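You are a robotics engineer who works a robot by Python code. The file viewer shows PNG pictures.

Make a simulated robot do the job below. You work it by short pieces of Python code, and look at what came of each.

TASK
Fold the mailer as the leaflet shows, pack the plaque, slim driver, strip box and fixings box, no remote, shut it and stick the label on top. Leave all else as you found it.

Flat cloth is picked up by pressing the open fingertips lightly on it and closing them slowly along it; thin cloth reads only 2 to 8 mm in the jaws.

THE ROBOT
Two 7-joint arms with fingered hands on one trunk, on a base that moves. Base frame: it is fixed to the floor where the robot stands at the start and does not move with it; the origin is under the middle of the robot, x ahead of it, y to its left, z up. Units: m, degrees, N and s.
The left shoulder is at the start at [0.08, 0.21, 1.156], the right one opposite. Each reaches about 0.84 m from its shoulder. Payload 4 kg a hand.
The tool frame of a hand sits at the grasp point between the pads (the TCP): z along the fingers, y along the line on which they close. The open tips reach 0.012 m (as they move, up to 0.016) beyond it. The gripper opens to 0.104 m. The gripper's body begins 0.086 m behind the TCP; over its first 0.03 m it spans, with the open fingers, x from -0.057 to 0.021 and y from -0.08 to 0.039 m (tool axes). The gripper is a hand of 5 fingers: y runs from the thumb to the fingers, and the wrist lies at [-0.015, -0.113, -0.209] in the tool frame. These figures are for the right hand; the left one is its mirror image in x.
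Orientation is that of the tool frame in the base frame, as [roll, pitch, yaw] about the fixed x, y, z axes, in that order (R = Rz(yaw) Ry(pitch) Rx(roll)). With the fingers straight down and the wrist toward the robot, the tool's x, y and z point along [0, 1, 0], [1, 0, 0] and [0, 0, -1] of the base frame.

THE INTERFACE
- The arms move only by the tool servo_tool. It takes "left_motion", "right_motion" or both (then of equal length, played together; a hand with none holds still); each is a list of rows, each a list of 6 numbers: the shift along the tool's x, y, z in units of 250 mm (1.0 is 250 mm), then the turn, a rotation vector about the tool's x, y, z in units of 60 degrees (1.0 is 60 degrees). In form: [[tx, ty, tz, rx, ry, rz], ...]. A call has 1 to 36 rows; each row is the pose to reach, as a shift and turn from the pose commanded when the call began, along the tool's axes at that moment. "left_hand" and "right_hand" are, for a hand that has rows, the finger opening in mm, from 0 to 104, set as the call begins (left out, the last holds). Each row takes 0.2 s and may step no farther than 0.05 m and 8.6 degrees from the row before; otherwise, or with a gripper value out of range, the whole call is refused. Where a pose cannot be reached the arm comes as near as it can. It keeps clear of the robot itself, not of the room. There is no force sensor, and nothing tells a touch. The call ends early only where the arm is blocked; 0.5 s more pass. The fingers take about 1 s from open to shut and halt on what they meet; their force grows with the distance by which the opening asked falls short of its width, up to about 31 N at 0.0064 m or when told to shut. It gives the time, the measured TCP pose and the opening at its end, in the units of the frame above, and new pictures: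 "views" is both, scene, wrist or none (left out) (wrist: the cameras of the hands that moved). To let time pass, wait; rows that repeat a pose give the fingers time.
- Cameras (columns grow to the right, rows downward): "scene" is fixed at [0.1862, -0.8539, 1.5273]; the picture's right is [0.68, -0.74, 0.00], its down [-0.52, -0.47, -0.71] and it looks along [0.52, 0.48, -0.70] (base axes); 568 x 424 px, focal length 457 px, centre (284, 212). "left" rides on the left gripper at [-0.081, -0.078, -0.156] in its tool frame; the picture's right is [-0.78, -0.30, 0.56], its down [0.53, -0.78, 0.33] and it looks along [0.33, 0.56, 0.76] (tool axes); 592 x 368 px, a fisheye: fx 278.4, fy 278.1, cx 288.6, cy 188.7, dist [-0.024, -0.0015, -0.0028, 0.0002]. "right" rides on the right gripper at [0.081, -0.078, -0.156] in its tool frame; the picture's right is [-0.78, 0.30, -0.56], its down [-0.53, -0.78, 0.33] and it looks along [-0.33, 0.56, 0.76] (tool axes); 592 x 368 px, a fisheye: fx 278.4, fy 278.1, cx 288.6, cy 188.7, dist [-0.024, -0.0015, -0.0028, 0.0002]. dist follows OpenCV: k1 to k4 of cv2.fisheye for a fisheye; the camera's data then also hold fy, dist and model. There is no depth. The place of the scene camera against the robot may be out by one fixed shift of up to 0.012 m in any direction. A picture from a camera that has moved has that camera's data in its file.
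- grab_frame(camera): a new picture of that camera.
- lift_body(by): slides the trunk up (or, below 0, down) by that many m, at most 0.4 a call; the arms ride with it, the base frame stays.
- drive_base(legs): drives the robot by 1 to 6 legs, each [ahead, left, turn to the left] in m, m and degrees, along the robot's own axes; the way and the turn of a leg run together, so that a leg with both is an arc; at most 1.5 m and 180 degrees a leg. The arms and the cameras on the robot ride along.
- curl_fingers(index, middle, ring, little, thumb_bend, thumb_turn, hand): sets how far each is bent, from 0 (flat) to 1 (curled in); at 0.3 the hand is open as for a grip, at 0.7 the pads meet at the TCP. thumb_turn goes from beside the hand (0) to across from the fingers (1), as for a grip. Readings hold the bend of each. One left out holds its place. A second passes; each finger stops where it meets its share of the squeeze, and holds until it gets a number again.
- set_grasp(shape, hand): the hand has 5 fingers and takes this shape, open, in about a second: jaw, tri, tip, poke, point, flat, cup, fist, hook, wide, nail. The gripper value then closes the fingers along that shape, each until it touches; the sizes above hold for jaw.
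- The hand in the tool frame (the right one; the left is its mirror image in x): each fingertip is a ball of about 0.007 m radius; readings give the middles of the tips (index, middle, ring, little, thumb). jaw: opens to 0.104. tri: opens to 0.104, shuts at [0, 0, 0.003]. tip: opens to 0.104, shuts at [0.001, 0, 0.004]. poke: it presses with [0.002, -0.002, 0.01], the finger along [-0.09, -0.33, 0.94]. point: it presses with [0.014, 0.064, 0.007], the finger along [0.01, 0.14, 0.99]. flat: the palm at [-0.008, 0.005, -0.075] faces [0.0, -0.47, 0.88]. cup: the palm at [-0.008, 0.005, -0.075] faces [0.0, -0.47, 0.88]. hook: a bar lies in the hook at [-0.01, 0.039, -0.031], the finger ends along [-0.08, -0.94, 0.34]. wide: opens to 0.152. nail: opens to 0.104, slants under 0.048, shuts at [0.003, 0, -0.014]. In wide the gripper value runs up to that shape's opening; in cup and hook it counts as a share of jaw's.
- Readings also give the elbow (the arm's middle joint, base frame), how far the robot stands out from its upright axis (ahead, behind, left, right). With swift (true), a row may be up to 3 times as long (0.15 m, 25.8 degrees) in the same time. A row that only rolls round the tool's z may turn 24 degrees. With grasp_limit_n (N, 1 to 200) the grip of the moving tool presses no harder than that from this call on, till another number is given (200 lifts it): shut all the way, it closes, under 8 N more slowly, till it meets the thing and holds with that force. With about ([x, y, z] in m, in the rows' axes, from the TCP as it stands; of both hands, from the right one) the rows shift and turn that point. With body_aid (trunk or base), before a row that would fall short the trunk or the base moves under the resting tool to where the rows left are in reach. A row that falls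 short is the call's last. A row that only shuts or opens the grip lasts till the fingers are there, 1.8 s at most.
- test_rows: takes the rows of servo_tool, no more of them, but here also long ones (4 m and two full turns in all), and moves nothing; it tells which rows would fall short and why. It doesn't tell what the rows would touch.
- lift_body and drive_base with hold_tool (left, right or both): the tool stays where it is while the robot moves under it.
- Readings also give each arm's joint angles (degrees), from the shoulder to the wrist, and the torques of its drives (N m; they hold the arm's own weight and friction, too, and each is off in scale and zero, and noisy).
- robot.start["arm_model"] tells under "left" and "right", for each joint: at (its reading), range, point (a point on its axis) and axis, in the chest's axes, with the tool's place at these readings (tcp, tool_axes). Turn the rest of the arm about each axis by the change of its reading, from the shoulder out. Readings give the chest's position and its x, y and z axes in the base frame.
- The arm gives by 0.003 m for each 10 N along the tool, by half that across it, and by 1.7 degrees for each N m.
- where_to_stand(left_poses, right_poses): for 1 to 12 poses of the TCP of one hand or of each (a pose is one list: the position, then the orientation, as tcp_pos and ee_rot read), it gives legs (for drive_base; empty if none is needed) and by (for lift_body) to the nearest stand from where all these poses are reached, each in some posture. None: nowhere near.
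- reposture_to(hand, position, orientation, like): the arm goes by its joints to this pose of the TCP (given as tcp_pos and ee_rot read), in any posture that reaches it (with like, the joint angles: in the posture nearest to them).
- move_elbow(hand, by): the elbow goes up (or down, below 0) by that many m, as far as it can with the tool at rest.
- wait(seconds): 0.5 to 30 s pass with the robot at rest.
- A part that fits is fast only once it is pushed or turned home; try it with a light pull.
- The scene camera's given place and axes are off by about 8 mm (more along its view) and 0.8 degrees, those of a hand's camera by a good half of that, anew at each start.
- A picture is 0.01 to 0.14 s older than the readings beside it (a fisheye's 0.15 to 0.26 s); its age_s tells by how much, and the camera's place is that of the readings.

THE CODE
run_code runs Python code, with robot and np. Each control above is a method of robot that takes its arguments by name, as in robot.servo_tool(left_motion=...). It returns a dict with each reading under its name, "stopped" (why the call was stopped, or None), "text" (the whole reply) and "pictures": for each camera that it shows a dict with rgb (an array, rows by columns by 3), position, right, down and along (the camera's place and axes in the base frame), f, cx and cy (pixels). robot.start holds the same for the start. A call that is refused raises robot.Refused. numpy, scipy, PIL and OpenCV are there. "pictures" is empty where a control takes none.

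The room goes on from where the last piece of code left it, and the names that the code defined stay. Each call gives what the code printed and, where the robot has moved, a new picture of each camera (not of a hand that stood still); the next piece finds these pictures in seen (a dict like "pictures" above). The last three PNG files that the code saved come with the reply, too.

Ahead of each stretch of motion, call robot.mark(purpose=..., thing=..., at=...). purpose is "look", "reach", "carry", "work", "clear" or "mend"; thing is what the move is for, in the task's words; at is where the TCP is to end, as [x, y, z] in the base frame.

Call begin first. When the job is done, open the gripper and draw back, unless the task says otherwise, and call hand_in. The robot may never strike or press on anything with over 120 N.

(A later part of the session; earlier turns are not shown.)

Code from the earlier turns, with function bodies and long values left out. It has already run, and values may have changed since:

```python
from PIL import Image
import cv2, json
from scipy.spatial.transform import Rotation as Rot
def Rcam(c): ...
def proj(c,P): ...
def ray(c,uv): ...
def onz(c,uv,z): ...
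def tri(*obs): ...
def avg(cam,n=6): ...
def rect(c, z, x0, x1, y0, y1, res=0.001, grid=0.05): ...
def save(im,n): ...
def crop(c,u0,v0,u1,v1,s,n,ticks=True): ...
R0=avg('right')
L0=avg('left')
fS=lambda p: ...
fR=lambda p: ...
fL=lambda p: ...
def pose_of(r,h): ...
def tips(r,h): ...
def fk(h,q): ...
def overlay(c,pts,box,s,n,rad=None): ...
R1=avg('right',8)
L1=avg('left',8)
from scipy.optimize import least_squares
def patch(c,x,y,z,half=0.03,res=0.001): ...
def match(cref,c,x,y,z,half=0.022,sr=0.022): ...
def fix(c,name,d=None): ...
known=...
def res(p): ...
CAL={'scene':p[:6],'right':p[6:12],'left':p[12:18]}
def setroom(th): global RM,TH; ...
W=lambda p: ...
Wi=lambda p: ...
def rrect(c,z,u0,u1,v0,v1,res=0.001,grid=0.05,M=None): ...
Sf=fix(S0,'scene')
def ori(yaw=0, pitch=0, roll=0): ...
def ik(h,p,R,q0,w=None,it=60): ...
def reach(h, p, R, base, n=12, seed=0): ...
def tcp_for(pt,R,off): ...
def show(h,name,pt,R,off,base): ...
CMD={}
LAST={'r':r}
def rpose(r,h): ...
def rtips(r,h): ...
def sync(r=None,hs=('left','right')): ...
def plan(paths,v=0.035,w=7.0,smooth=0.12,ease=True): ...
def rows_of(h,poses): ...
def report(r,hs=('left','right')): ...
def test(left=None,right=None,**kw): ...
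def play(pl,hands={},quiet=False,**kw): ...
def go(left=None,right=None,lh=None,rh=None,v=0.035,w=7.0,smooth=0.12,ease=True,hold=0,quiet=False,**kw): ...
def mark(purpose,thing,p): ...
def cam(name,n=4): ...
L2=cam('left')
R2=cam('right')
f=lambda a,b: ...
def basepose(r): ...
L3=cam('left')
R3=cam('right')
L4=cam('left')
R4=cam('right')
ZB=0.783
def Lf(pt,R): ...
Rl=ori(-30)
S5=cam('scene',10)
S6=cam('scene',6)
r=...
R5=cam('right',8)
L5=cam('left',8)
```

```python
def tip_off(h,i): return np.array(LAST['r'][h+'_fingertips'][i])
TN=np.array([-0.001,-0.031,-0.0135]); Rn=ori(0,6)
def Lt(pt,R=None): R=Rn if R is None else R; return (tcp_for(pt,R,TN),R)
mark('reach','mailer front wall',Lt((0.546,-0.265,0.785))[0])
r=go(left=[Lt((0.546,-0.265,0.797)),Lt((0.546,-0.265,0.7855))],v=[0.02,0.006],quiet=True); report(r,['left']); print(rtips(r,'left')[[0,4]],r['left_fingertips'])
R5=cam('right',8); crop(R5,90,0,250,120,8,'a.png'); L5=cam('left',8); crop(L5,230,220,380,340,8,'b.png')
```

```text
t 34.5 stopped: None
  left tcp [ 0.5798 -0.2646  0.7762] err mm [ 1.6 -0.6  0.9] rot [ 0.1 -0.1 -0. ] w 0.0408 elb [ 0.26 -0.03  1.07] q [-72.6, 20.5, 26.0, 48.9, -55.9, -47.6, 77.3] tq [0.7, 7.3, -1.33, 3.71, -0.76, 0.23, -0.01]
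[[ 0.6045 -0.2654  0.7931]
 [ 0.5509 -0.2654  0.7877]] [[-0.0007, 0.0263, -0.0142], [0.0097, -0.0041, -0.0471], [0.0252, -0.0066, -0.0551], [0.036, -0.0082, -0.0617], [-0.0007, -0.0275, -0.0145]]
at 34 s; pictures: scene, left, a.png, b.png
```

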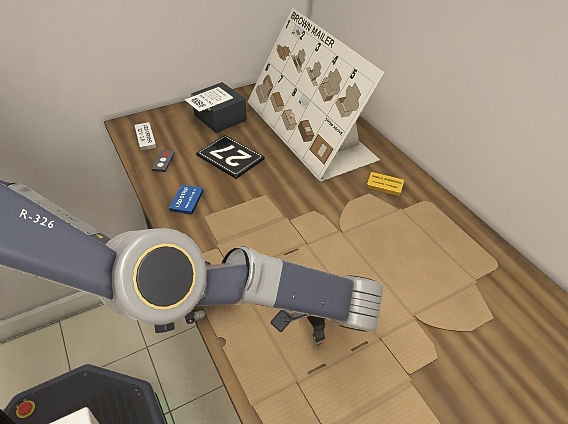

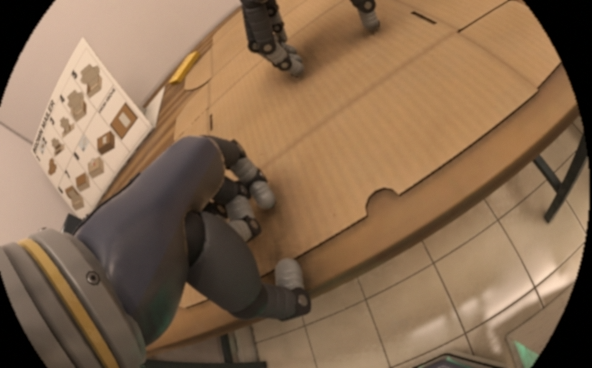

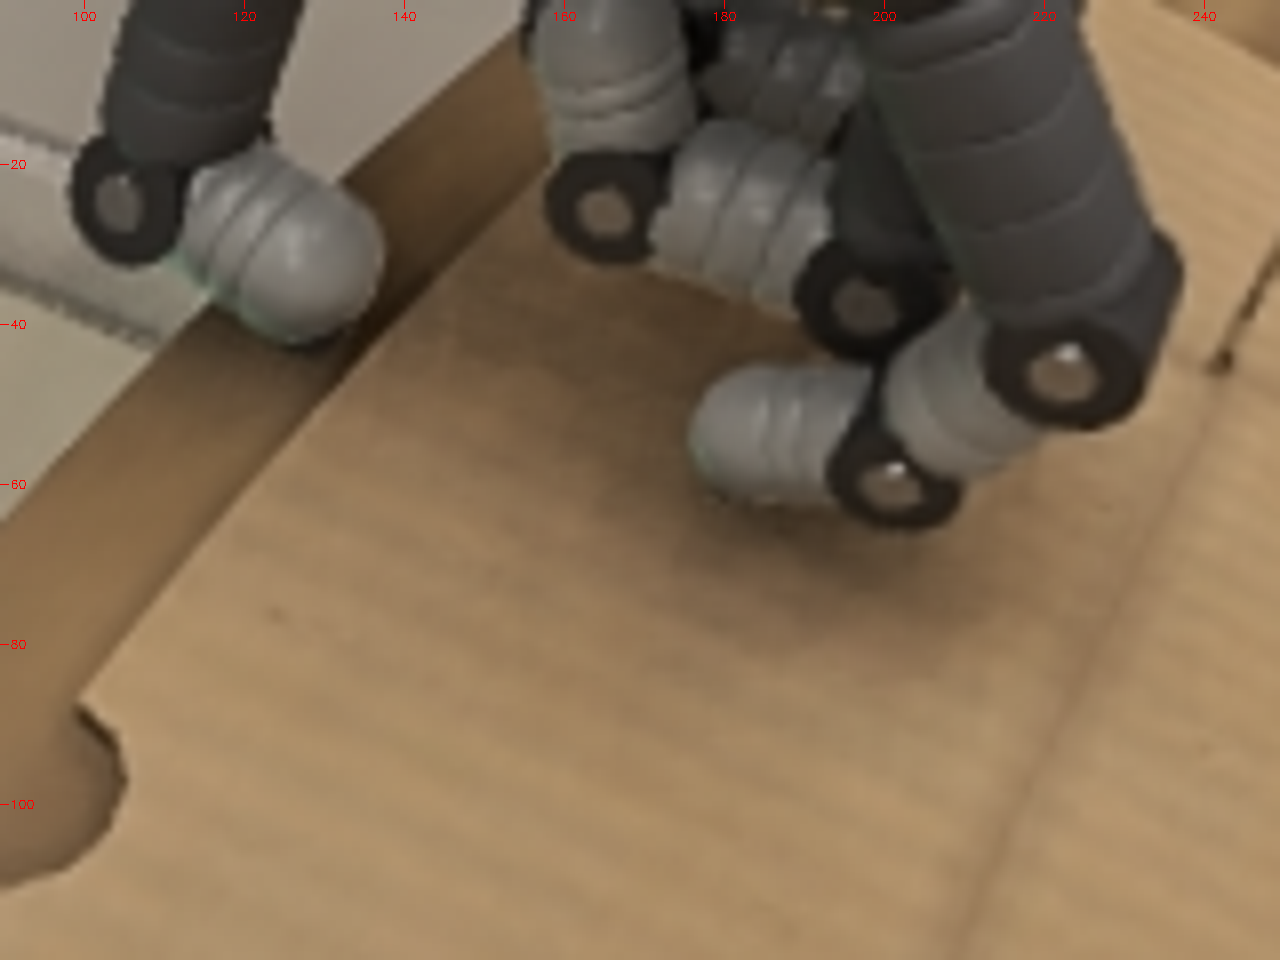

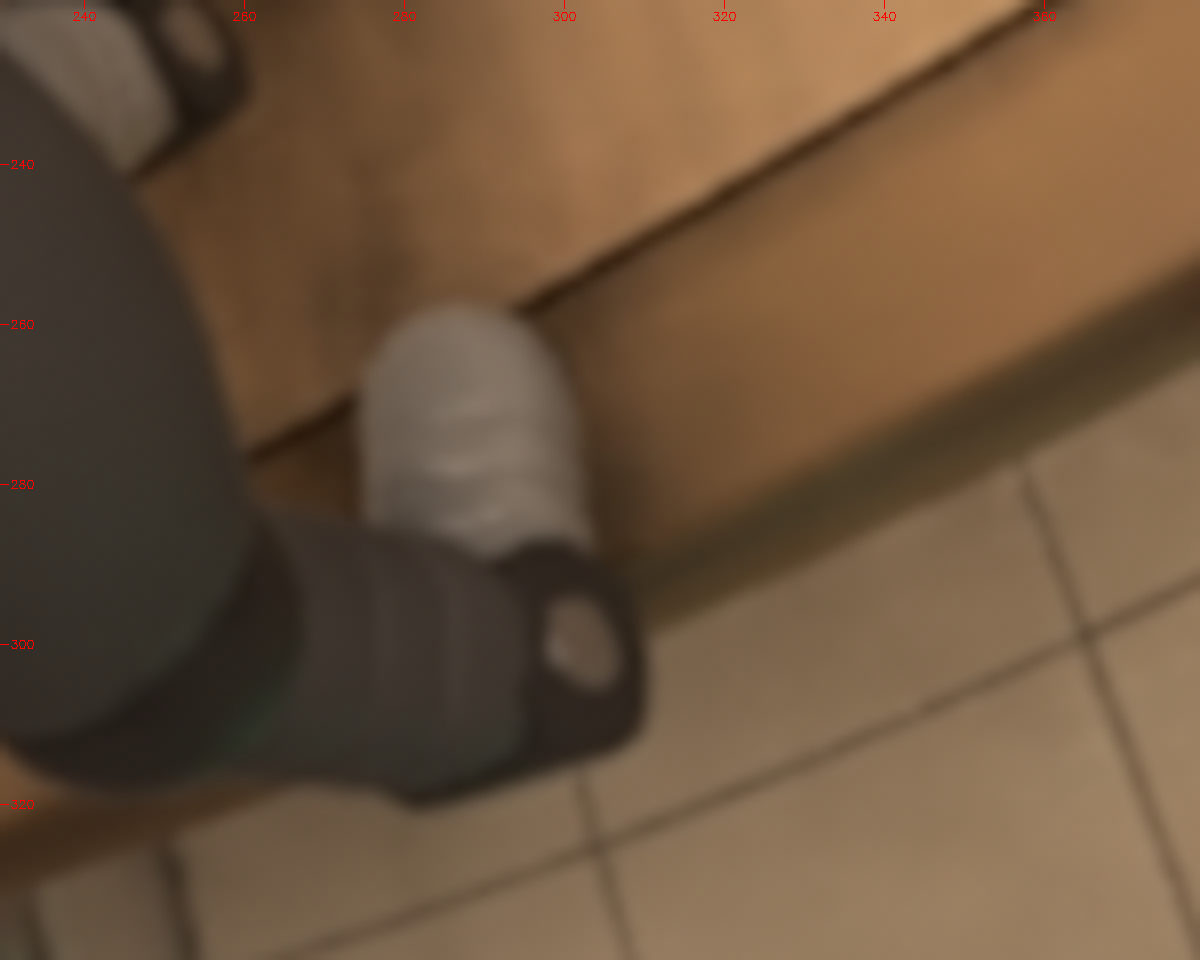

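```python
TN=np.array([-0.0007,-0.0275,-0.0145])
mark('work','mailer front wall',Lt((0.558,-0.265,0.7845))[0])
r=go(left=[Lt((0.549,-0.265,0.7845)),Lt((0.558,-0.265,0.7845))],v=0.003,smooth=0,quiet=True); report(r); print(rtips(r,'left')[[0,4]],r['left_fingertips'])
R5=cam('right',8); crop(R5,90,0,250,120,8,'a.png'); L5=cam('left',8); crop(L5,230,220,380,340,8,'b.png')
```

```text
t 35.7 stopped: None
  left tcp [ 0.5868 -0.2651  0.776 ] err mm [-0.  -0.8  3. ] rot [ 0.1 -0.   0. ] w 0.0414 elb [ 0.26 -0.03  1.07] q [-71.0, 21.7, 26.1, 47.3, -56.3, -46.6, 76.5] tq [1.41, 6.79, -0.93, 3.17, -0.82, 0.33, -0.02]
  right tcp [ 0.7246 -0.3747  0.7956] err mm [-0.4  0.3  4.6] rot [ 0.3  0.2 -0.5] w 0.0686 elb [ 0.47 -0.44  1.17] q [16.3, 53.8, -50.3, 1.5, 91.2, -64.9, -115.7] tq [0.73, 13.52, 0.31, 3.73, 0.63, -0.37, 0.03]
[[ 0.6115 -0.2658  0.7929]
 [ 0.5569 -0.2668  0.7882]] [[-0.0007, 0.0263, -0.0142], [0.0097, -0.0041, -0.0471], [0.0252, -0.0066, -0.0551], [0.036, -0.0082, -0.0617], [-0.0017, -0.0285, -0.0153]]
at 36 s; pictures: scene, left, a.png, b.png
```

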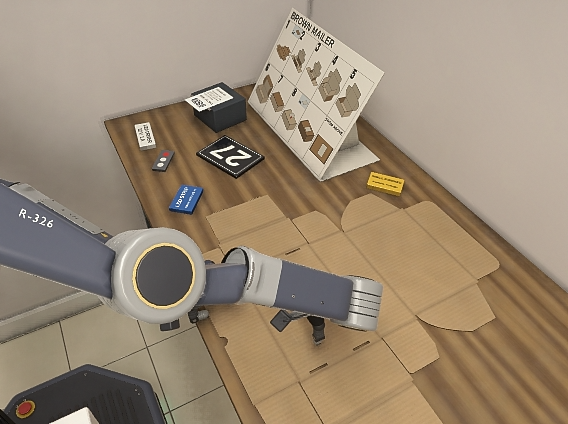

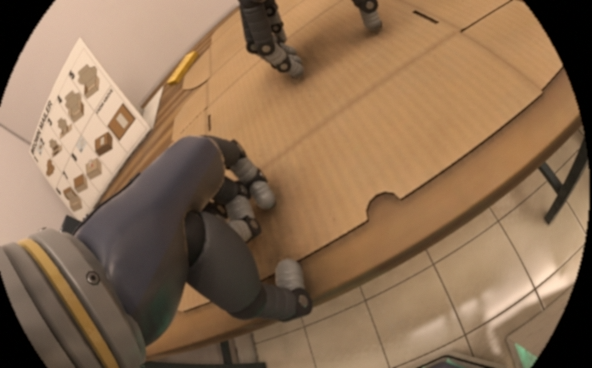

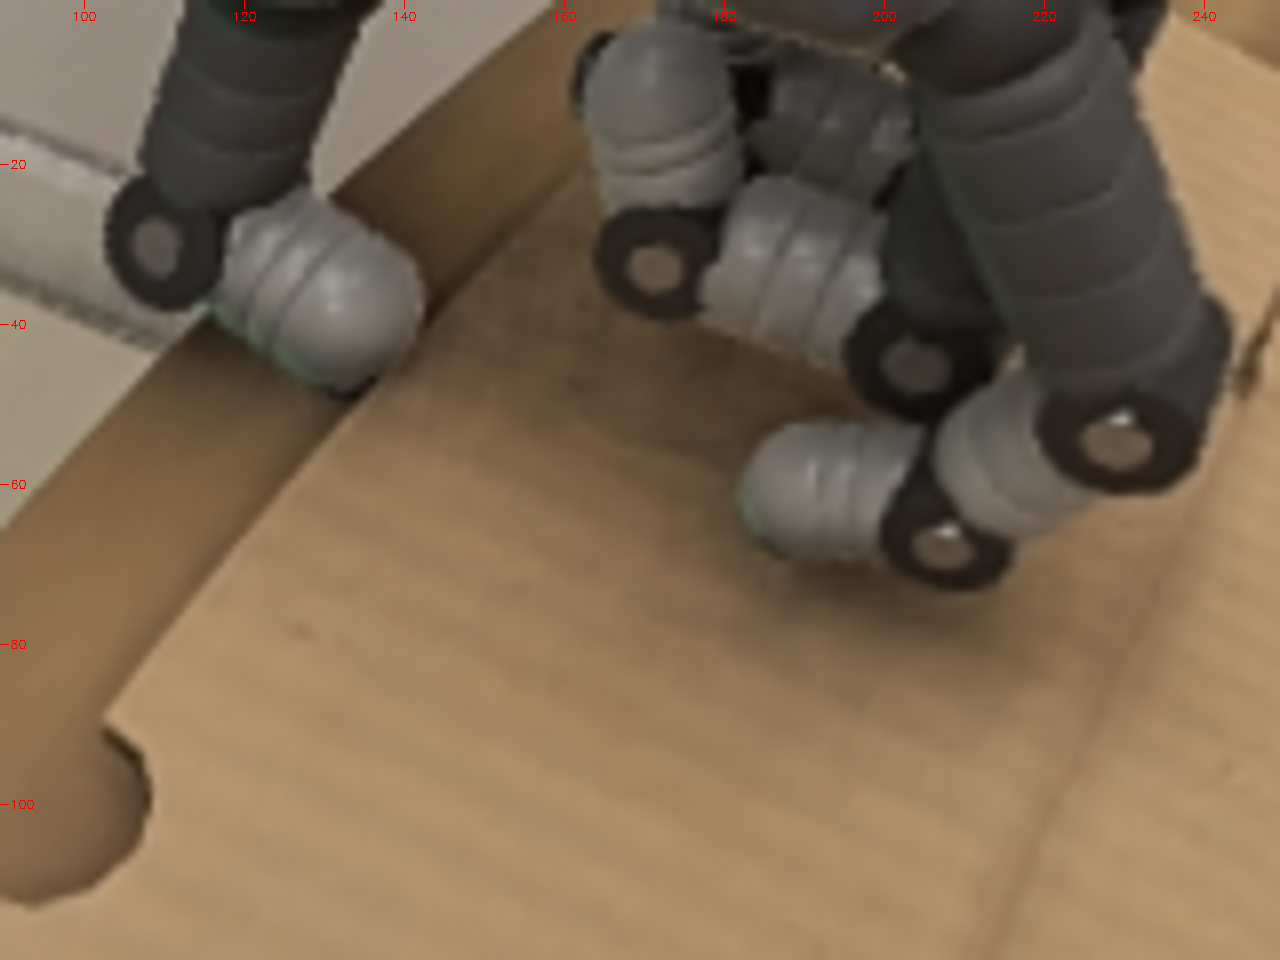

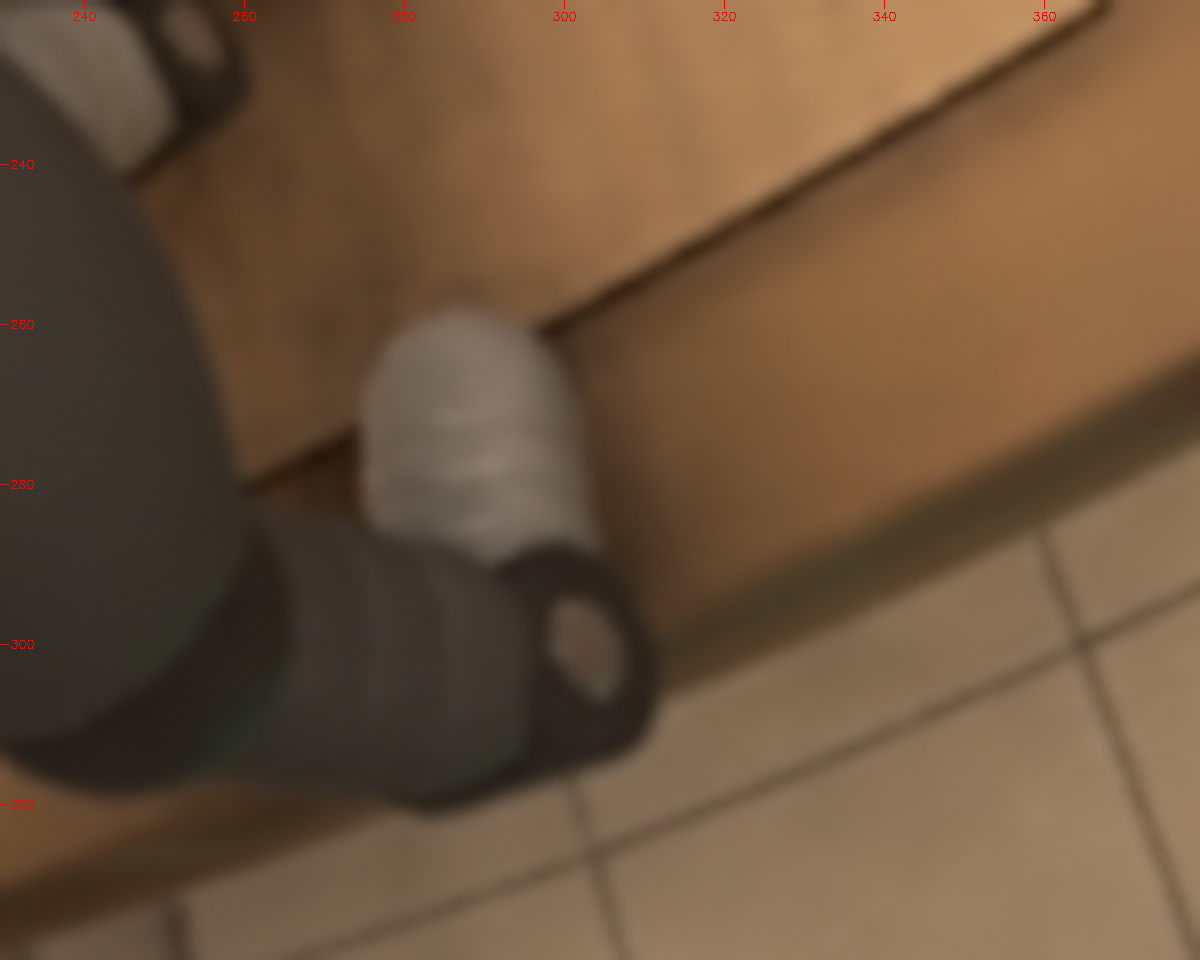

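```python
mark('mend','mailer',CMD['right'][0])
r=robot.drive_base(legs=[[0.09,0.006,0]],hold_tool='both'); LAST['r']=r; report(r); print(basepose(r)); print(rtips(r,'left')[[0,4]],rtips(r,'right'))
```

```text
t 38.3 stopped: None
  left tcp [ 0.5885 -0.2653  0.776 ] err mm [ 1.7 -1.   3. ] rot [-0.1  0.1  0.1] w 0.0406 elb [0.33 0.01 1.06] q [-84.6, 13.7, 21.4, 56.5, -52.0, -58.2, 86.9] tq [0.98, 4.84, -0.7, 2.56, -0.44, 0.07, -0.12]
  right tcp [ 0.7234 -0.3743  0.7962] err mm [-1.6  0.7  5.2] rot [ 0.2 -0.1 -0.4] w 0.0686 elb [ 0.43 -0.49  1.1 ] q [49.7, 35.0, -66.9, 48.2, 75.1, -66.9, -97.2] tq [0.78, 9.08, 1.98, 4.78, 0.68, -0.02, 0.07]
(np.float64(0.25591537134451614), np.float64(-0.14769042863232001), np.float64(0.6433097996065392), np.float64(1.3544))
[[ 0.6132 -0.266   0.7928]
 [ 0.5586 -0.2671  0.7883]] [[ 0.7254 -0.3322  0.7925]
 [ 0.7417 -0.3351  0.7927]
 [ 0.7589 -0.3367  0.7963]
 [ 0.7724 -0.3396  0.8096]
 [ 0.7153 -0.4167  0.7934]]
at 38 s; pictures: scene
```

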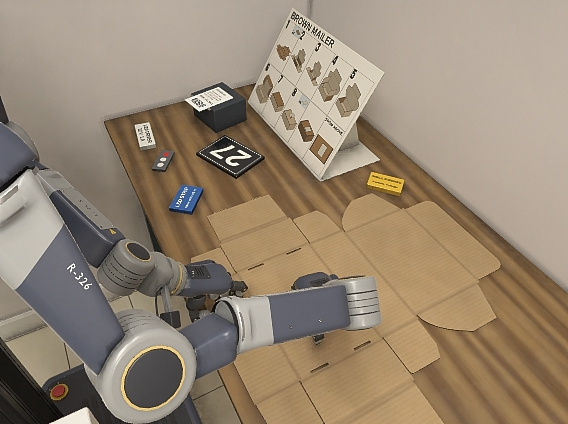

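```python
sync()
p,R=CMD['right']
mark('work','mailer front wall',Lt((0.563,-0.266,0.786))[0])
r=go(right=[(np.array([p[0],p[1],0.790]),R)],v=0.004,quiet=True); report(r)
pl_,Rl_=CMD['left']
r=go(left=[(pl_+[0.004,0,-0.002],Rl_)],v=0.002,quiet=True); report(r); print(rtips(r,'left')[[0,4]],r['left_fingertips'])
R5=cam('right',8); crop(R5,90,0,250,120,8,'a.png')
```

```text
t 39.0 stopped: None
  left tcp [ 0.5881 -0.2651  0.7765] err mm [-0.4  0.2  0.5] rot [ 0.1  0.  -0. ] w 0.0406 elb [0.33 0.01 1.06] q [-84.6, 13.8, 21.4, 56.4, -52.1, -58.2, 86.9] tq [0.55, 5.84, -0.97, 3.13, -0.64, 0.15, -0.06]
  right tcp [ 0.723  -0.3723  0.7944] err mm [-0.4  2.   4.4] rot [ 0.1 -0.2  0.3] w 0.0684 elb [ 0.43 -0.49  1.11] q [48.9, 35.1, -66.4, 47.0, 75.6, -66.5, -98.1] tq [0.01, 8.04, 0.77, 2.61, -0.12, 0.52, -0.03]
t 40.0 stopped: None
  left tcp [ 0.5906 -0.2661  0.7754] err mm [-1.9 -0.8  1.4] rot [ 0.1  0.  -0.1] w 0.0409 elb [0.33 0.01 1.06] q [-83.9, 14.1, 21.5, 56.1, -51.9, -57.7, 86.1] tq [2.19, 5.25, -0.22, 3.01, -1.19, 0.32, 0.05]
  right tcp [ 0.7227 -0.3724  0.7949] err mm [-0.7  1.9  4.9] rot [-0.1 -0.3  0.3] w 0.0719 elb [ 0.43 -0.49  1.1 ] q [48.8, 35.1, -66.4, 47.0, 75.5, -66.5, -98.0] tq [0.57, 7.14, 0.61, 2.54, -0.05, 0.38, 0.01]
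[[ 0.6153 -0.2668  0.7922]
 [ 0.5603 -0.2683  0.7874]] [[-0.0007, 0.0263, -0.0142], [0.0097, -0.0041, -0.0471], [0.0252, -0.0066, -0.0551], [0.036, -0.0082, -0.0617], [-0.0022, -0.0289, -0.0151]]
at 40 s; pictures: scene, right, a.png
```

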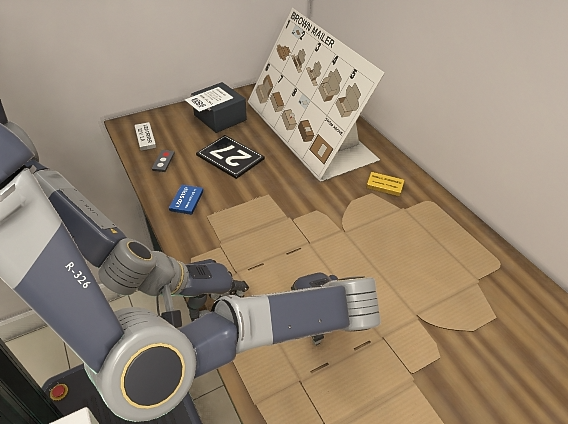

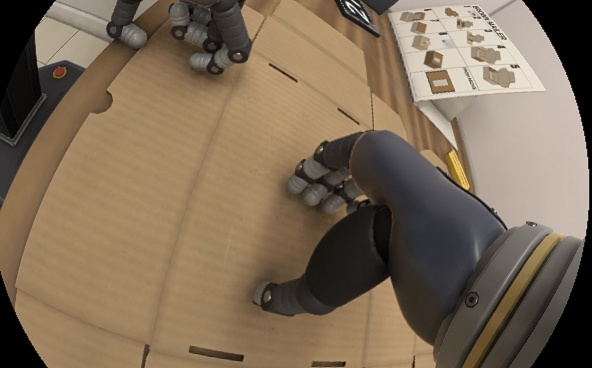

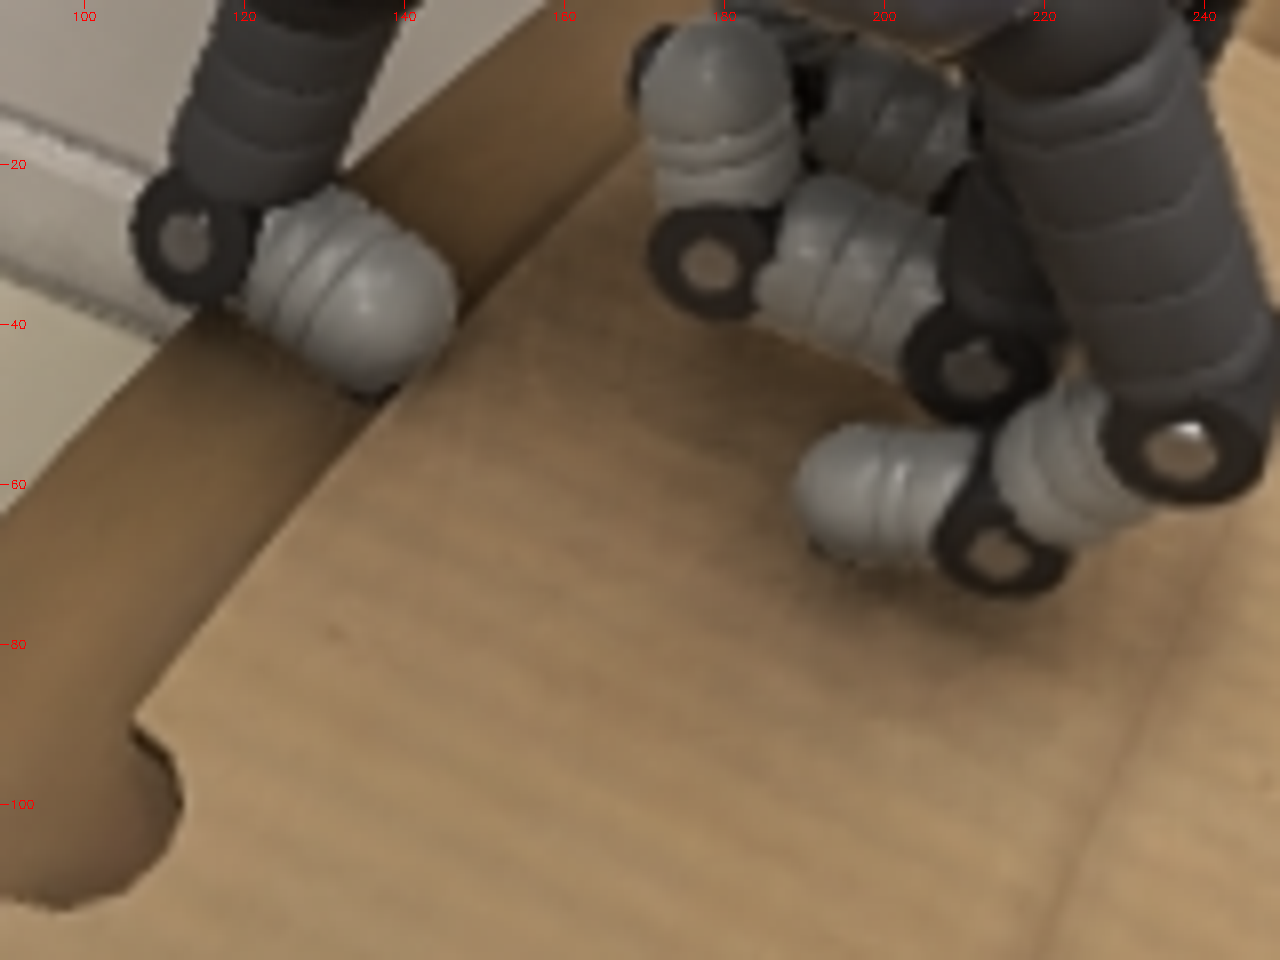

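```python
pl_,Rl_=CMD['left']
mark('work','mailer front wall',pl_+[0.003,0,0.02])
r=go(left=[(pl_+[0.0005,0,0.006],Rl_),(pl_+[0.001,0,0.012],Rl_),(pl_+[0.003,0,0.02],Rl_)],v=0.003,quiet=True); report(r); print(rtips(r,'left')[[0,4]],r['left_fingertips'])
R5=cam('right',8); crop(R5,90,0,250,120,8,'a.png')
```

```text
t 42.1 stopped: None
  left tcp [ 0.5963 -0.2651  0.794 ] err mm [ 0.7  0.2 -0. ] rot [ 0.2 -0.2 -0.1] w 0.0409 elb [0.33 0.01 1.06] q [-84.1, 13.2, 21.4, 60.6, -50.3, -60.0, 83.2] tq [0.08, 5.58, -0.93, 4.11, -0.88, 0.04, -0.09]
  right tcp [ 0.7253 -0.3725  0.7954] err mm [1.9 1.8 5.4] rot [-0.1 -0.2  0.1] w 0.0625 elb [ 0.43 -0.49  1.1 ] q [48.9, 35.1, -66.5, 47.3, 75.3, -66.4, -97.6] tq [0.93, 7.0, 0.64, 1.79, -0.26, 0.06, -0.11]
[[ 0.6209 -0.2658  0.8109]
 [ 0.5666 -0.2672  0.8065]] [[-0.0007, 0.0263, -0.0142], [0.0097, -0.0041, -0.0471], [0.0252, -0.0066, -0.0551], [0.036, -0.0082, -0.0617], [-0.0021, -0.0282, -0.0156]]
at 42 s; pictures: scene, right, left, a.png
```

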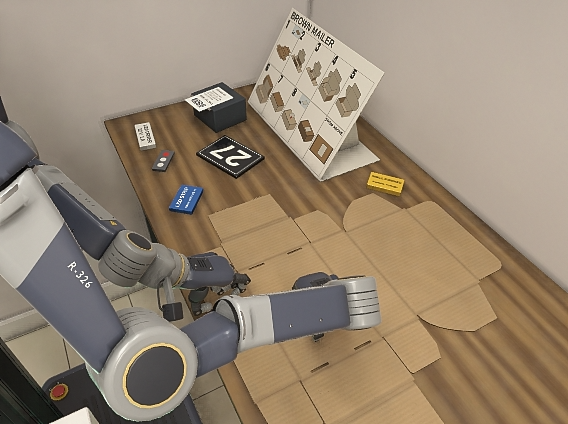

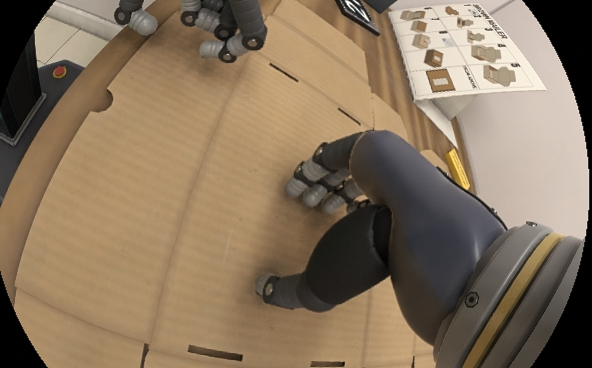

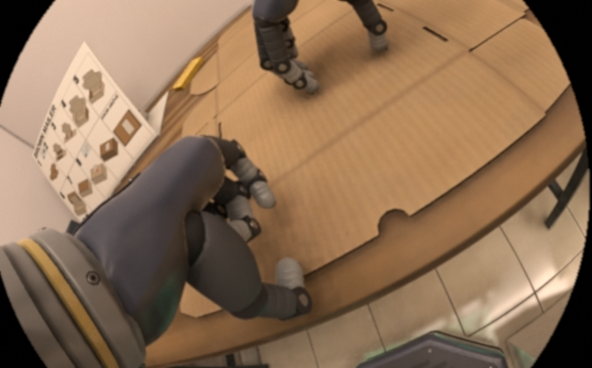

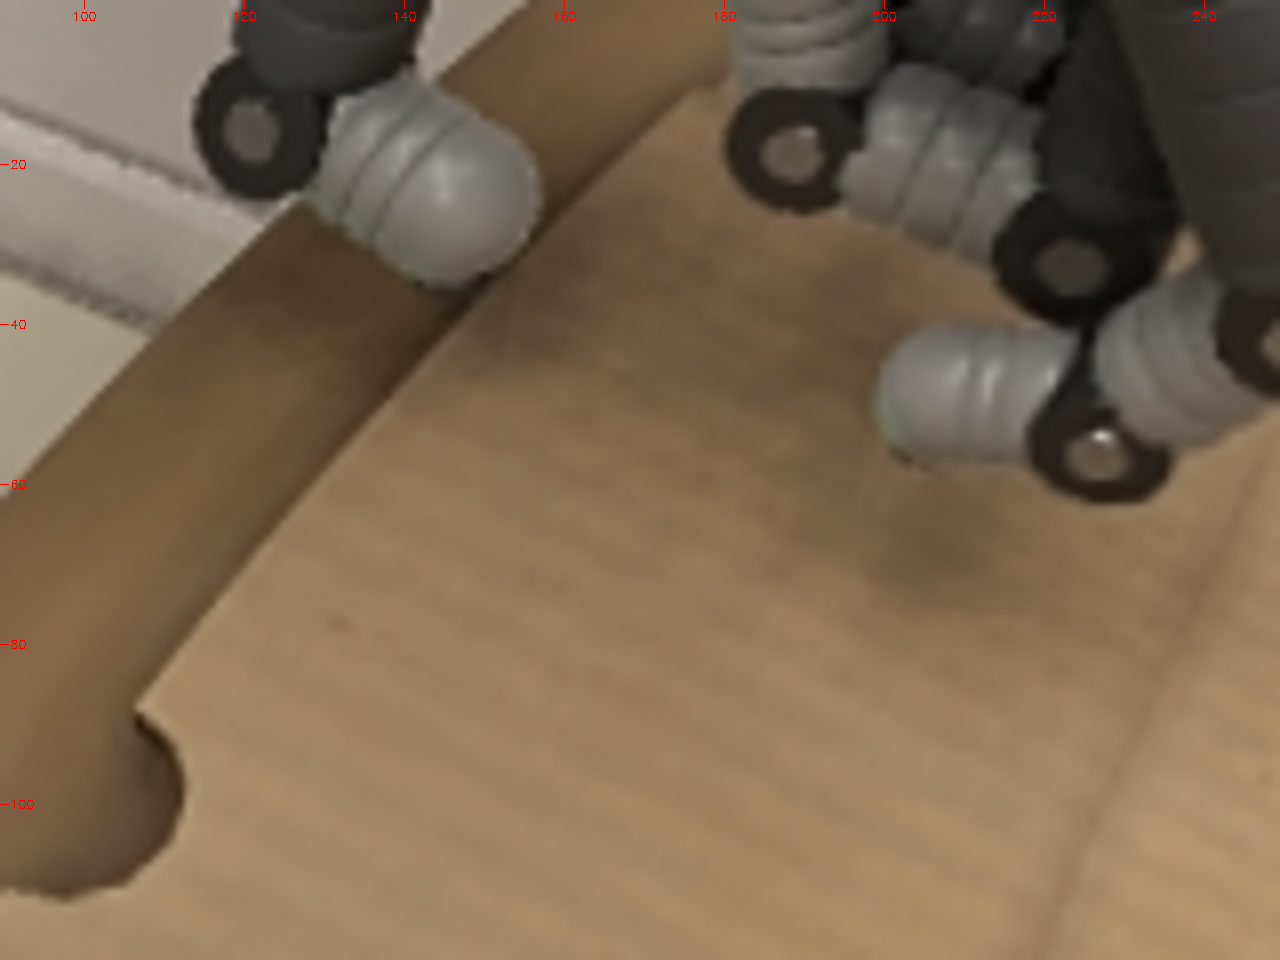

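```python
def T(R=np.eye(3),t=(0,0,0)):
    M=np.eye(4); M[:3,:3]=R; M[:3,3]=t; return M
def RX(a): return Rot.from_euler('x',a,degrees=True).as_matrix()
def RY(a): return Rot.from_euler('y',a,degrees=True).as_matrix()
def RZ(a): return Rot.from_euler('z',a,degrees=True).as_matrix()
HA,HB,HW=0.0868,0.1325,0.088
BX=dict(u=0.739,v=-0.330,yaw=0.0,tilt=0.0,z=0.782,front=0,back=0,lid=0,tuck=0,fl=0,fr=0,bl=0,br=0,wl=0,wr=0,sl=0,sr=0,ml=0,mr=0,il=0,ir=0)
def frames(s):
    # each panel frame: x out from its hinge, z its inner face normal
    F={}; F['floor']=T(RZ(s['yaw'])@RY(-s['tilt']),(s['u'],s['v'],s['z']))
    ch=lambda par,t,hd,ang: F[par]@T(RZ(hd),t)@T(RY(-ang))
    F['front']=ch('floor',(-HA,0,0),180,s['front']); F['back']=ch('floor',(HA,0,0),0,s['back'])
    F['fl']=ch('front',(0,-0.130,0),-90,s['fl']); F['fr']=ch('front',(0,0.130,0),90,s['fr'])
    F['bl']=ch('back',(0,0.130,0),90,s['bl']); F['br']=ch('back',(0,-0.130,0),-90,s['br'])
    F['lid']=ch('back',(0.0875,0,0),0,s['lid']); F['tuck']=ch('lid',(0.1695,0,0),0,s['tuck'])
    F['wl']=ch('lid',(0,0.1225,0),90,s['wl']); F['wr']=ch('lid',(0,-0.1225,0),-90,s['wr'])
    for k,sg in (('l',1),('r',-1)):
        F['s'+k]=ch('floor',(0,sg*HB,0),90*sg,s['s'+k]); F['m'+k]=ch('s'+k,(0.0895,0,0),0,s['m'+k]); F['i'+k]=ch('m'+k,(0.007,0,0),0,s['i'+k])
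    return F
rc=lambda l,w,w2=None:[(0,-w),(l,-(w2 or w)),(l,w2 or w),(0,w)]
ear=lambda g:[(0,g*0.002),(0.0835,g*0.002),(0.0835,g*0.068),(0.058,g*0.081),(0,g*0.085)]
wing=lambda g:[(0,g*0.003),(0.018,g*0.007),(0.036,g*0.018),(0.058,g*0.042),(0.080,g*0.075),(0.080,g*0.136),(0,g*0.163)]
POLY={'floor':[(-HA,-HB),(HA,-HB),(HA,HB),(-HA,HB)],'front':rc(HW,0.130),'back':rc(0.0875,0.130),'fl':ear(1),'fr':ear(-1),'bl':ear(-1),'br':ear(1),'lid':rc(0.1695,0.1225),
'tuck':[(0,-0.118),(0.06,-0.118),(0.074,-0.112),(0.08,-0.098),(0.08,0.098),(0.074,0.112),(0.06,0.118),(0,0.118)],'wl':wing(-1),'wr':wing(1),
'sl':rc(0.0895,0.0875),'sr':rc(0.0895,0.0875),'ml':rc(0.007,0.084),'mr':rc(0.007,0.084),'il':rc(0.087,0.084,0.081),'ir':rc(0.087,0.084,0.081)}
def ppt(s,k,x,y,z=0): return (frames(s)[k]@[x,y,z,1])[:3]
def draw(c,s,n=None,sc=2,box=None,only=None,col=(255,0,0)):
    h,w=c['rgb'].shape[:2]; u0,v0,u1,v1=box or (0,0,w,h)
    im=np.array(Image.fromarray(c['rgb'][v0:v1,u0:u1]).resize(((u1-u0)*sc,(v1-v0)*sc),Image.BICUBIC)); F=frames(s)
    for k,pl in POLY.items():
        if only and k not in only: continue
        pl=np.array(pl+pl[:1]); 
        for a,b in zip(pl[:-1],pl[1:]):
            m=max(2,int(np.linalg.norm(b-a)/0.006)); q=np.linspace(a,b,m); P=(np.c_[q,np.zeros(m),np.ones(m)]@F[k].T)[:,:3]
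            ok=((W(P)-c['position'])@c['along'])>-0.01
            for uv in ((proj(c,W(P))-[u0,v0]+.5)*sc)[ok]:
                if np.abs(uv).max()<1e4: cv2.circle(im,(int(uv[0]*16),int(uv[1]*16)),14,col,-1,cv2.LINE_AA,4)
    if n: save(im,n)
    return im
def efit(cams,s,keys,edges,rng=4.0,it=3,verbose=True):
    # edges: list of (panel,(x0,y0),(x1,y1)); snaps them to the strongest image edge nearby
    s=dict(s); sc=np.array([0.001 if k in('u','v','z') else 1.0 for k in keys])
    G=[cv2.GaussianBlur(c['rgb'].astype(np.float32),(0,0),0.8) for c in cams]
    def pts(s):
        F=frames(s); P=[];D=[]
        for k,a,b in edges:
            a=np.array(a);b=np.array(b); m=max(3,int(np.linalg.norm(b-a)/0.005)); q=np.linspace(a,b,m+2)[1:-1]
            P.append((np.c_[q,np.zeros(m),np.ones(m)]@F[k].T)[:,:3]); D.append(np.tile(F[k][:3,:2]@(b-a)/np.linalg.norm(b-a),(m,1)))
        return np.vstack(P),np.vstack(D)
    for i in range(it):
        P,D=pts(s); Tg=[]
        for c,g in zip(cams,G):
            uv=proj(c,W(P)); t=proj(c,W(P+0.001*D))-uv; t/=np.linalg.norm(t,axis=1)[:,None]+1e-9; n=np.c_[-t[:,1],t[:,0]]
            ds=np.arange(-rng,rng+.01,0.25); X=(uv[:,None,:]+ds[None,:,None]*n[:,None,:]).astype(np.float32)
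            pr=cv2.remap(g,X[...,0],X[...,1],cv2.INTER_CUBIC); gr=np.linalg.norm(np.gradient(pr,axis=1),axis=2)*4
            j=gr.argmax(1); ok=(gr.max(1)>3)&(j>0)&(j<len(ds)-1)&(uv[:,0]>rng)&(uv[:,1]>rng)&(uv[:,0]<g.shape[1]-rng)&(uv[:,1]<g.shape[0]-rng)
            Tg.append((uv+ds[j][:,None]*n,n,ok))
        x0=np.array([s[k] for k in keys],float)
        def f(x):
            s2=dict(s); s2.update(zip(keys,x0+x*sc)); P,_=pts(s2)
            return np.concatenate([((proj(c,W(P))-t)*n).sum(1)[ok] for c,(t,n,ok) in zip(cams,Tg)]+[x*0.01])
        so=least_squares(f,np.zeros(len(keys)),loss='cauchy',f_scale=0.5); s.update(zip(keys,map(float,x0+so.x*sc))); rng=max(2,rng*0.6)
    if verbose: print({k:round(s[k],4) for k in keys},'n',len(so.fun),'med',np.median(np.abs(so.fun)).round(2))
    return s
def outline(*ks): return [(k,a,b) for k in ks for a,b in zip(POLY[k][:-1],POLY[k][1:])]
S7=cam('scene',6)
BX=efit([S7],BX,['u','v','yaw'],outline('tuck','wl','wr','bl','br','il'))
draw(S7,BX,'a.png',3,(160,170,520,424)); draw(R5,BX,'b.png',2)
```

```text
{'u': 0.7463, 'v': -0.3313, 'yaw': 0.0197} n 330 med 0.24
at 42 s; pictures: a.png, b.png
```

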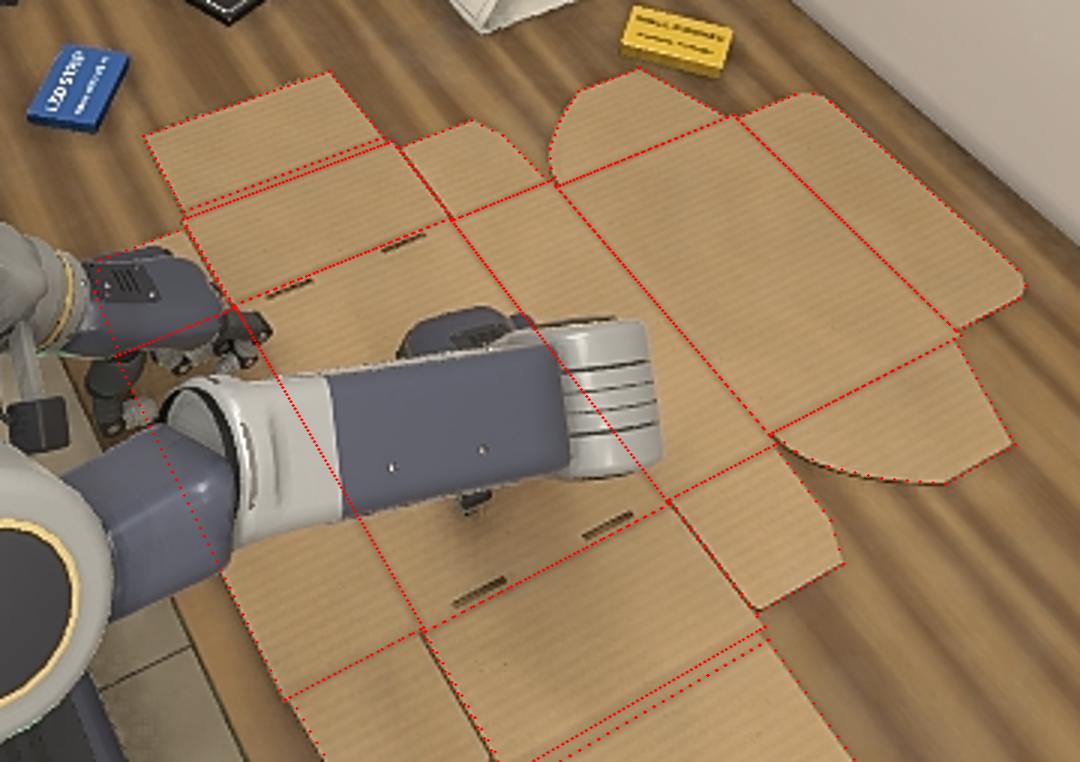

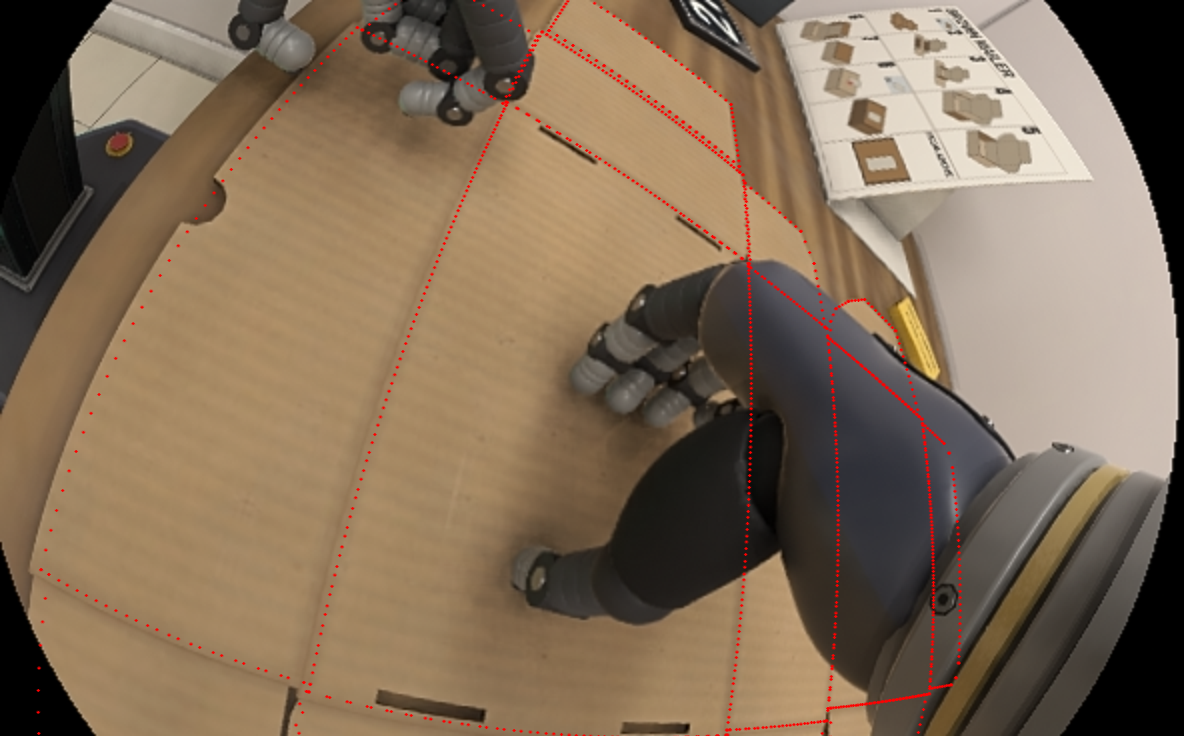

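```python
views={'S':Sf,'R0':R0,'L0':L0,'R1':R1,'L1':L1,'R2':R2,'L2':L2,'R3':R3,'L3':L3,'R4':R4,'L4':L4}
camname={k:{'S':'scene','R':'right','L':'left'}[k[0]] for k in views}
V={k:fix(views[k],camname[k]) for k in views}
b0=dict(BX); b0.update(u=0.7285,v=-0.330,yaw=0)
fe=[(-HA,HB),(HA,HB),(-HA,-HB),(HA,-HB),(-0.083,0.316),(0.083,0.316),(0.083,-0.316),(-0.083,-0.316),(-0.16,0.2135),(-0.16,-0.2135),(0.16,0.2135),(0.16,-0.2135),(-0.087,0.218),(0.087,0.218),(0.087,-0.218),(-0.087,-0.218),(0.175,0.125),(0.175,-0.125),(0.31,0.2),(0.31,-0.2),(0.343,0.122),(0.343,-0.122),(0.415,0.11),(0.415,-0.11),(-0.046,0.127),(0.046,0.127),(-0.046,-0.127),(0.046,-0.127),(-0.17,0)]
F0=[W(ppt(b0,'floor',a,b))[:2] for a,b in fe]
obs=[]
for (x,y) in F0:
    o={}; refs=['S','R3','L3']
    uvs=proj(V['S'],[x,y,0.782])[0]; ref='S' if (25<uvs[0]<545 and uvs[1]<398) else 'R3'
    o[ref]=proj(V[ref],[x,y,0.782])[0]
    for k in V:
        if k==ref: continue
        p_,m=match(V[ref],V[k],x,y,0.782,sr=0.012)
        if p_ is not None and m>0.78: o[k]=proj(V[k],p_)[0]
    obs.append(o)
good=[i for i,o in enumerate(obs) if len(o)>1]; print([len(o) for o in obs])
ks=[k for k in views if k!='S']
def res(p):
    D={'scene':p[:6],'right':p[6:12],'left':p[12:18]}; z=p[18]; out=[(z-0.782)/0.0007]
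    E=p[19:19+6*len(ks)].reshape(-1,6); P_=p[19+6*len(ks):].reshape(-1,2)
    VV={k:fix(views[k],camname[k],D[camname[k]]+(E[ks.index(k)] if k in ks else 0)) for k in views}
    for k in VV:
        ii=[n for n,i in enumerate(good) if k in obs[i]]
        if ii: out+=list(((proj(VV[k],np.c_[P_[ii],np.full(len(ii),z)])-np.array([obs[good[n]][k] for n in ii]))/0.35).ravel())
    for k,P,uv,s in known: out+=list((proj(VV[k],P)[0]-uv)/s)
    out+=list(p[:3]/0.008)+list(p[3:6]/np.radians(0.6))
    for d in (p[6:12],p[12:18]): out+=list(d[:3]/0.003)+list(d[3:]/np.radians(0.35))
    out+=list((E[:,:3]/0.0005).ravel())+list((E[:,3:]/np.radians(0.1)).ravel())
    return np.array(out)
p0=np.r_[CAL['scene'],CAL['right'],CAL['left'],0.782,np.zeros(6*len(ks)),np.array([F0[i] for i in good]).ravel()]
sol=least_squares(res,p0,x_scale=0.01,loss='soft_l1',max_nfev=40); p=sol.x
print(CAL); print(p[:6],p[6:12],p[12:18],p[18],np.sqrt(np.mean(sol.fun**2)))
CAL={'scene':p[:6].copy(),'right':p[6:12].copy(),'left':p[12:18].copy()}
Sf=fix(Sf,'scene'); S7=fix(S7,'scene'); R5=fix(R5,'right')
BX=efit([S7],BX,['u','v','yaw'],outline('tuck','wl','wr','bl','br','il'))
efit([R5],BX,['u','v','yaw','front'],outline('il')+[('front',(HW,0.02),(HW,0.13)),('bl',(0.0835,-0.002),(0.0835,-0.068)),('fr',(0,-0.001),(0.03,-0.001))])
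draw(R5,BX,'b.png',2); save(rrect(S7,0.782,0.5,1.2,-0.7,0.05,res=0.0007),'a.png')
```

```text
[9, 3, 3, 2, 9, 8, 2, 1, 9, 1, 7, 2, 10, 8, 1, 3, 6, 2, 6, 2, 5, 3, 4, 1, 9, 7, 3, 2, 2]
{'scene': array([ 0.0017, -0.0007, -0.0142,  0.    ,  0.0127, -0.0132]), 'right': array([ 0.0007,  0.0031,  0.002 , -0.0015,  0.0001, -0.0018]), 'left': array([-0.0026,  0.0001, -0.    , -0.0072,  0.0045,  0.0026])}
[ 0.0011 -0.0023 -0.0156 -0.0023  0.0139 -0.0105] [ 0.0002  0.0031  0.0033 -0.0031  0.0042  0.0005] [-0.0011  0.0013  0.0005 -0.0026  0.0055  0.0032] 0.7826001735826879 0.5577784823955357
{'u': 0.7458, 'v': -0.3327, 'yaw': -0.1292} n 330 med 0.25
{'u': 0.7447, 'v': -0.3322, 'yaw': -0.3028, 'front': 1.3815} n 94 med 0.23
at 42 s; pictures: b.png, a.png
```

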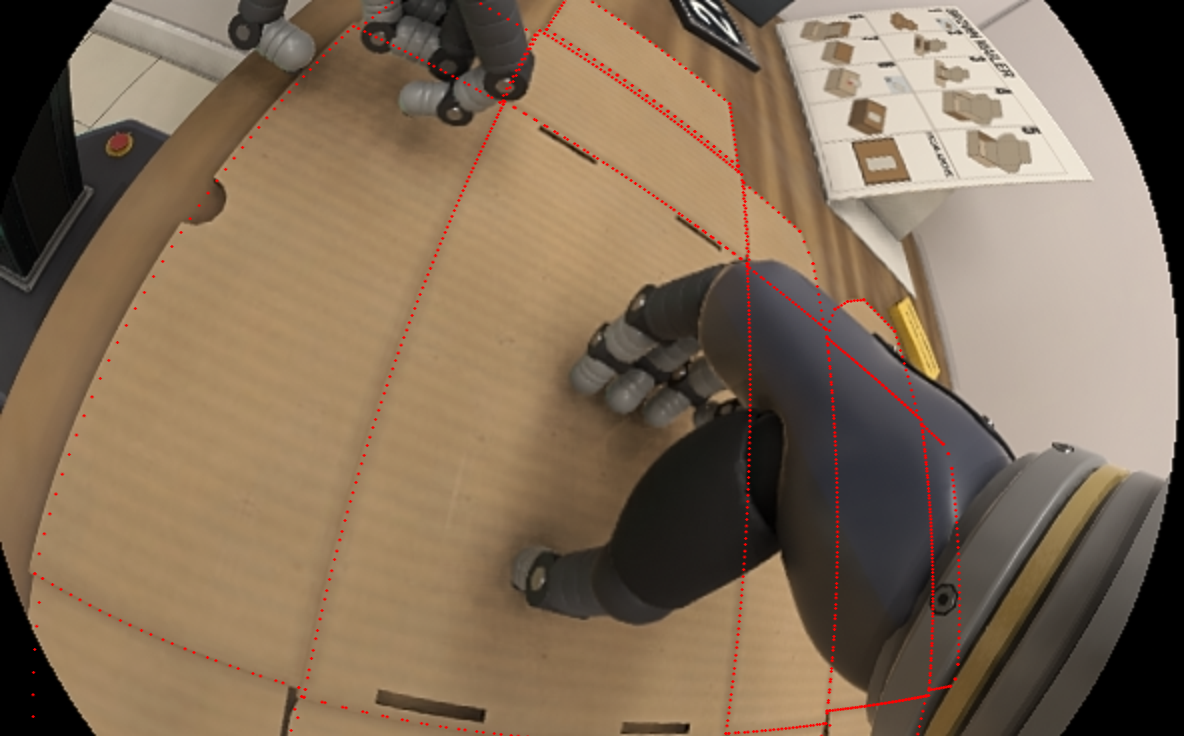

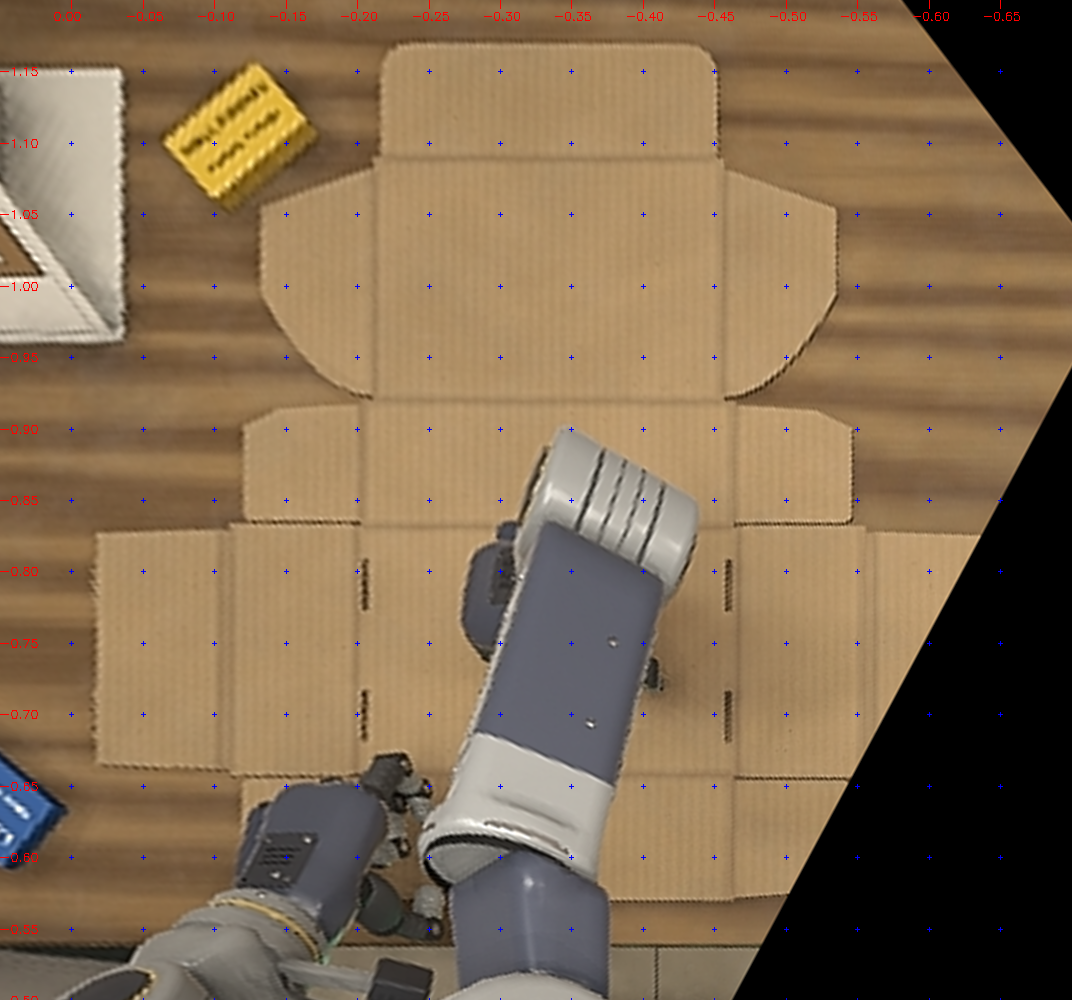

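```python
L6=cam('left',10); R6=cam('right',10)
crop(L6,290,90,592,300,5,'a.png')
crop(R6,0,230,200,368,7,'b.png')
e=[('front',(HW,0.02),(HW,0.13)),('front',(HW,-0.02),(HW,-0.05))]
efit([L6,R6,S7],BX,['front'],e)
draw(L6,BX,'c.png',4,(250,40,592,300))
```

```text
{'front': 0.0143} n 50 med 0.25
at 42 s; pictures: a.png, b.png, c.png
```

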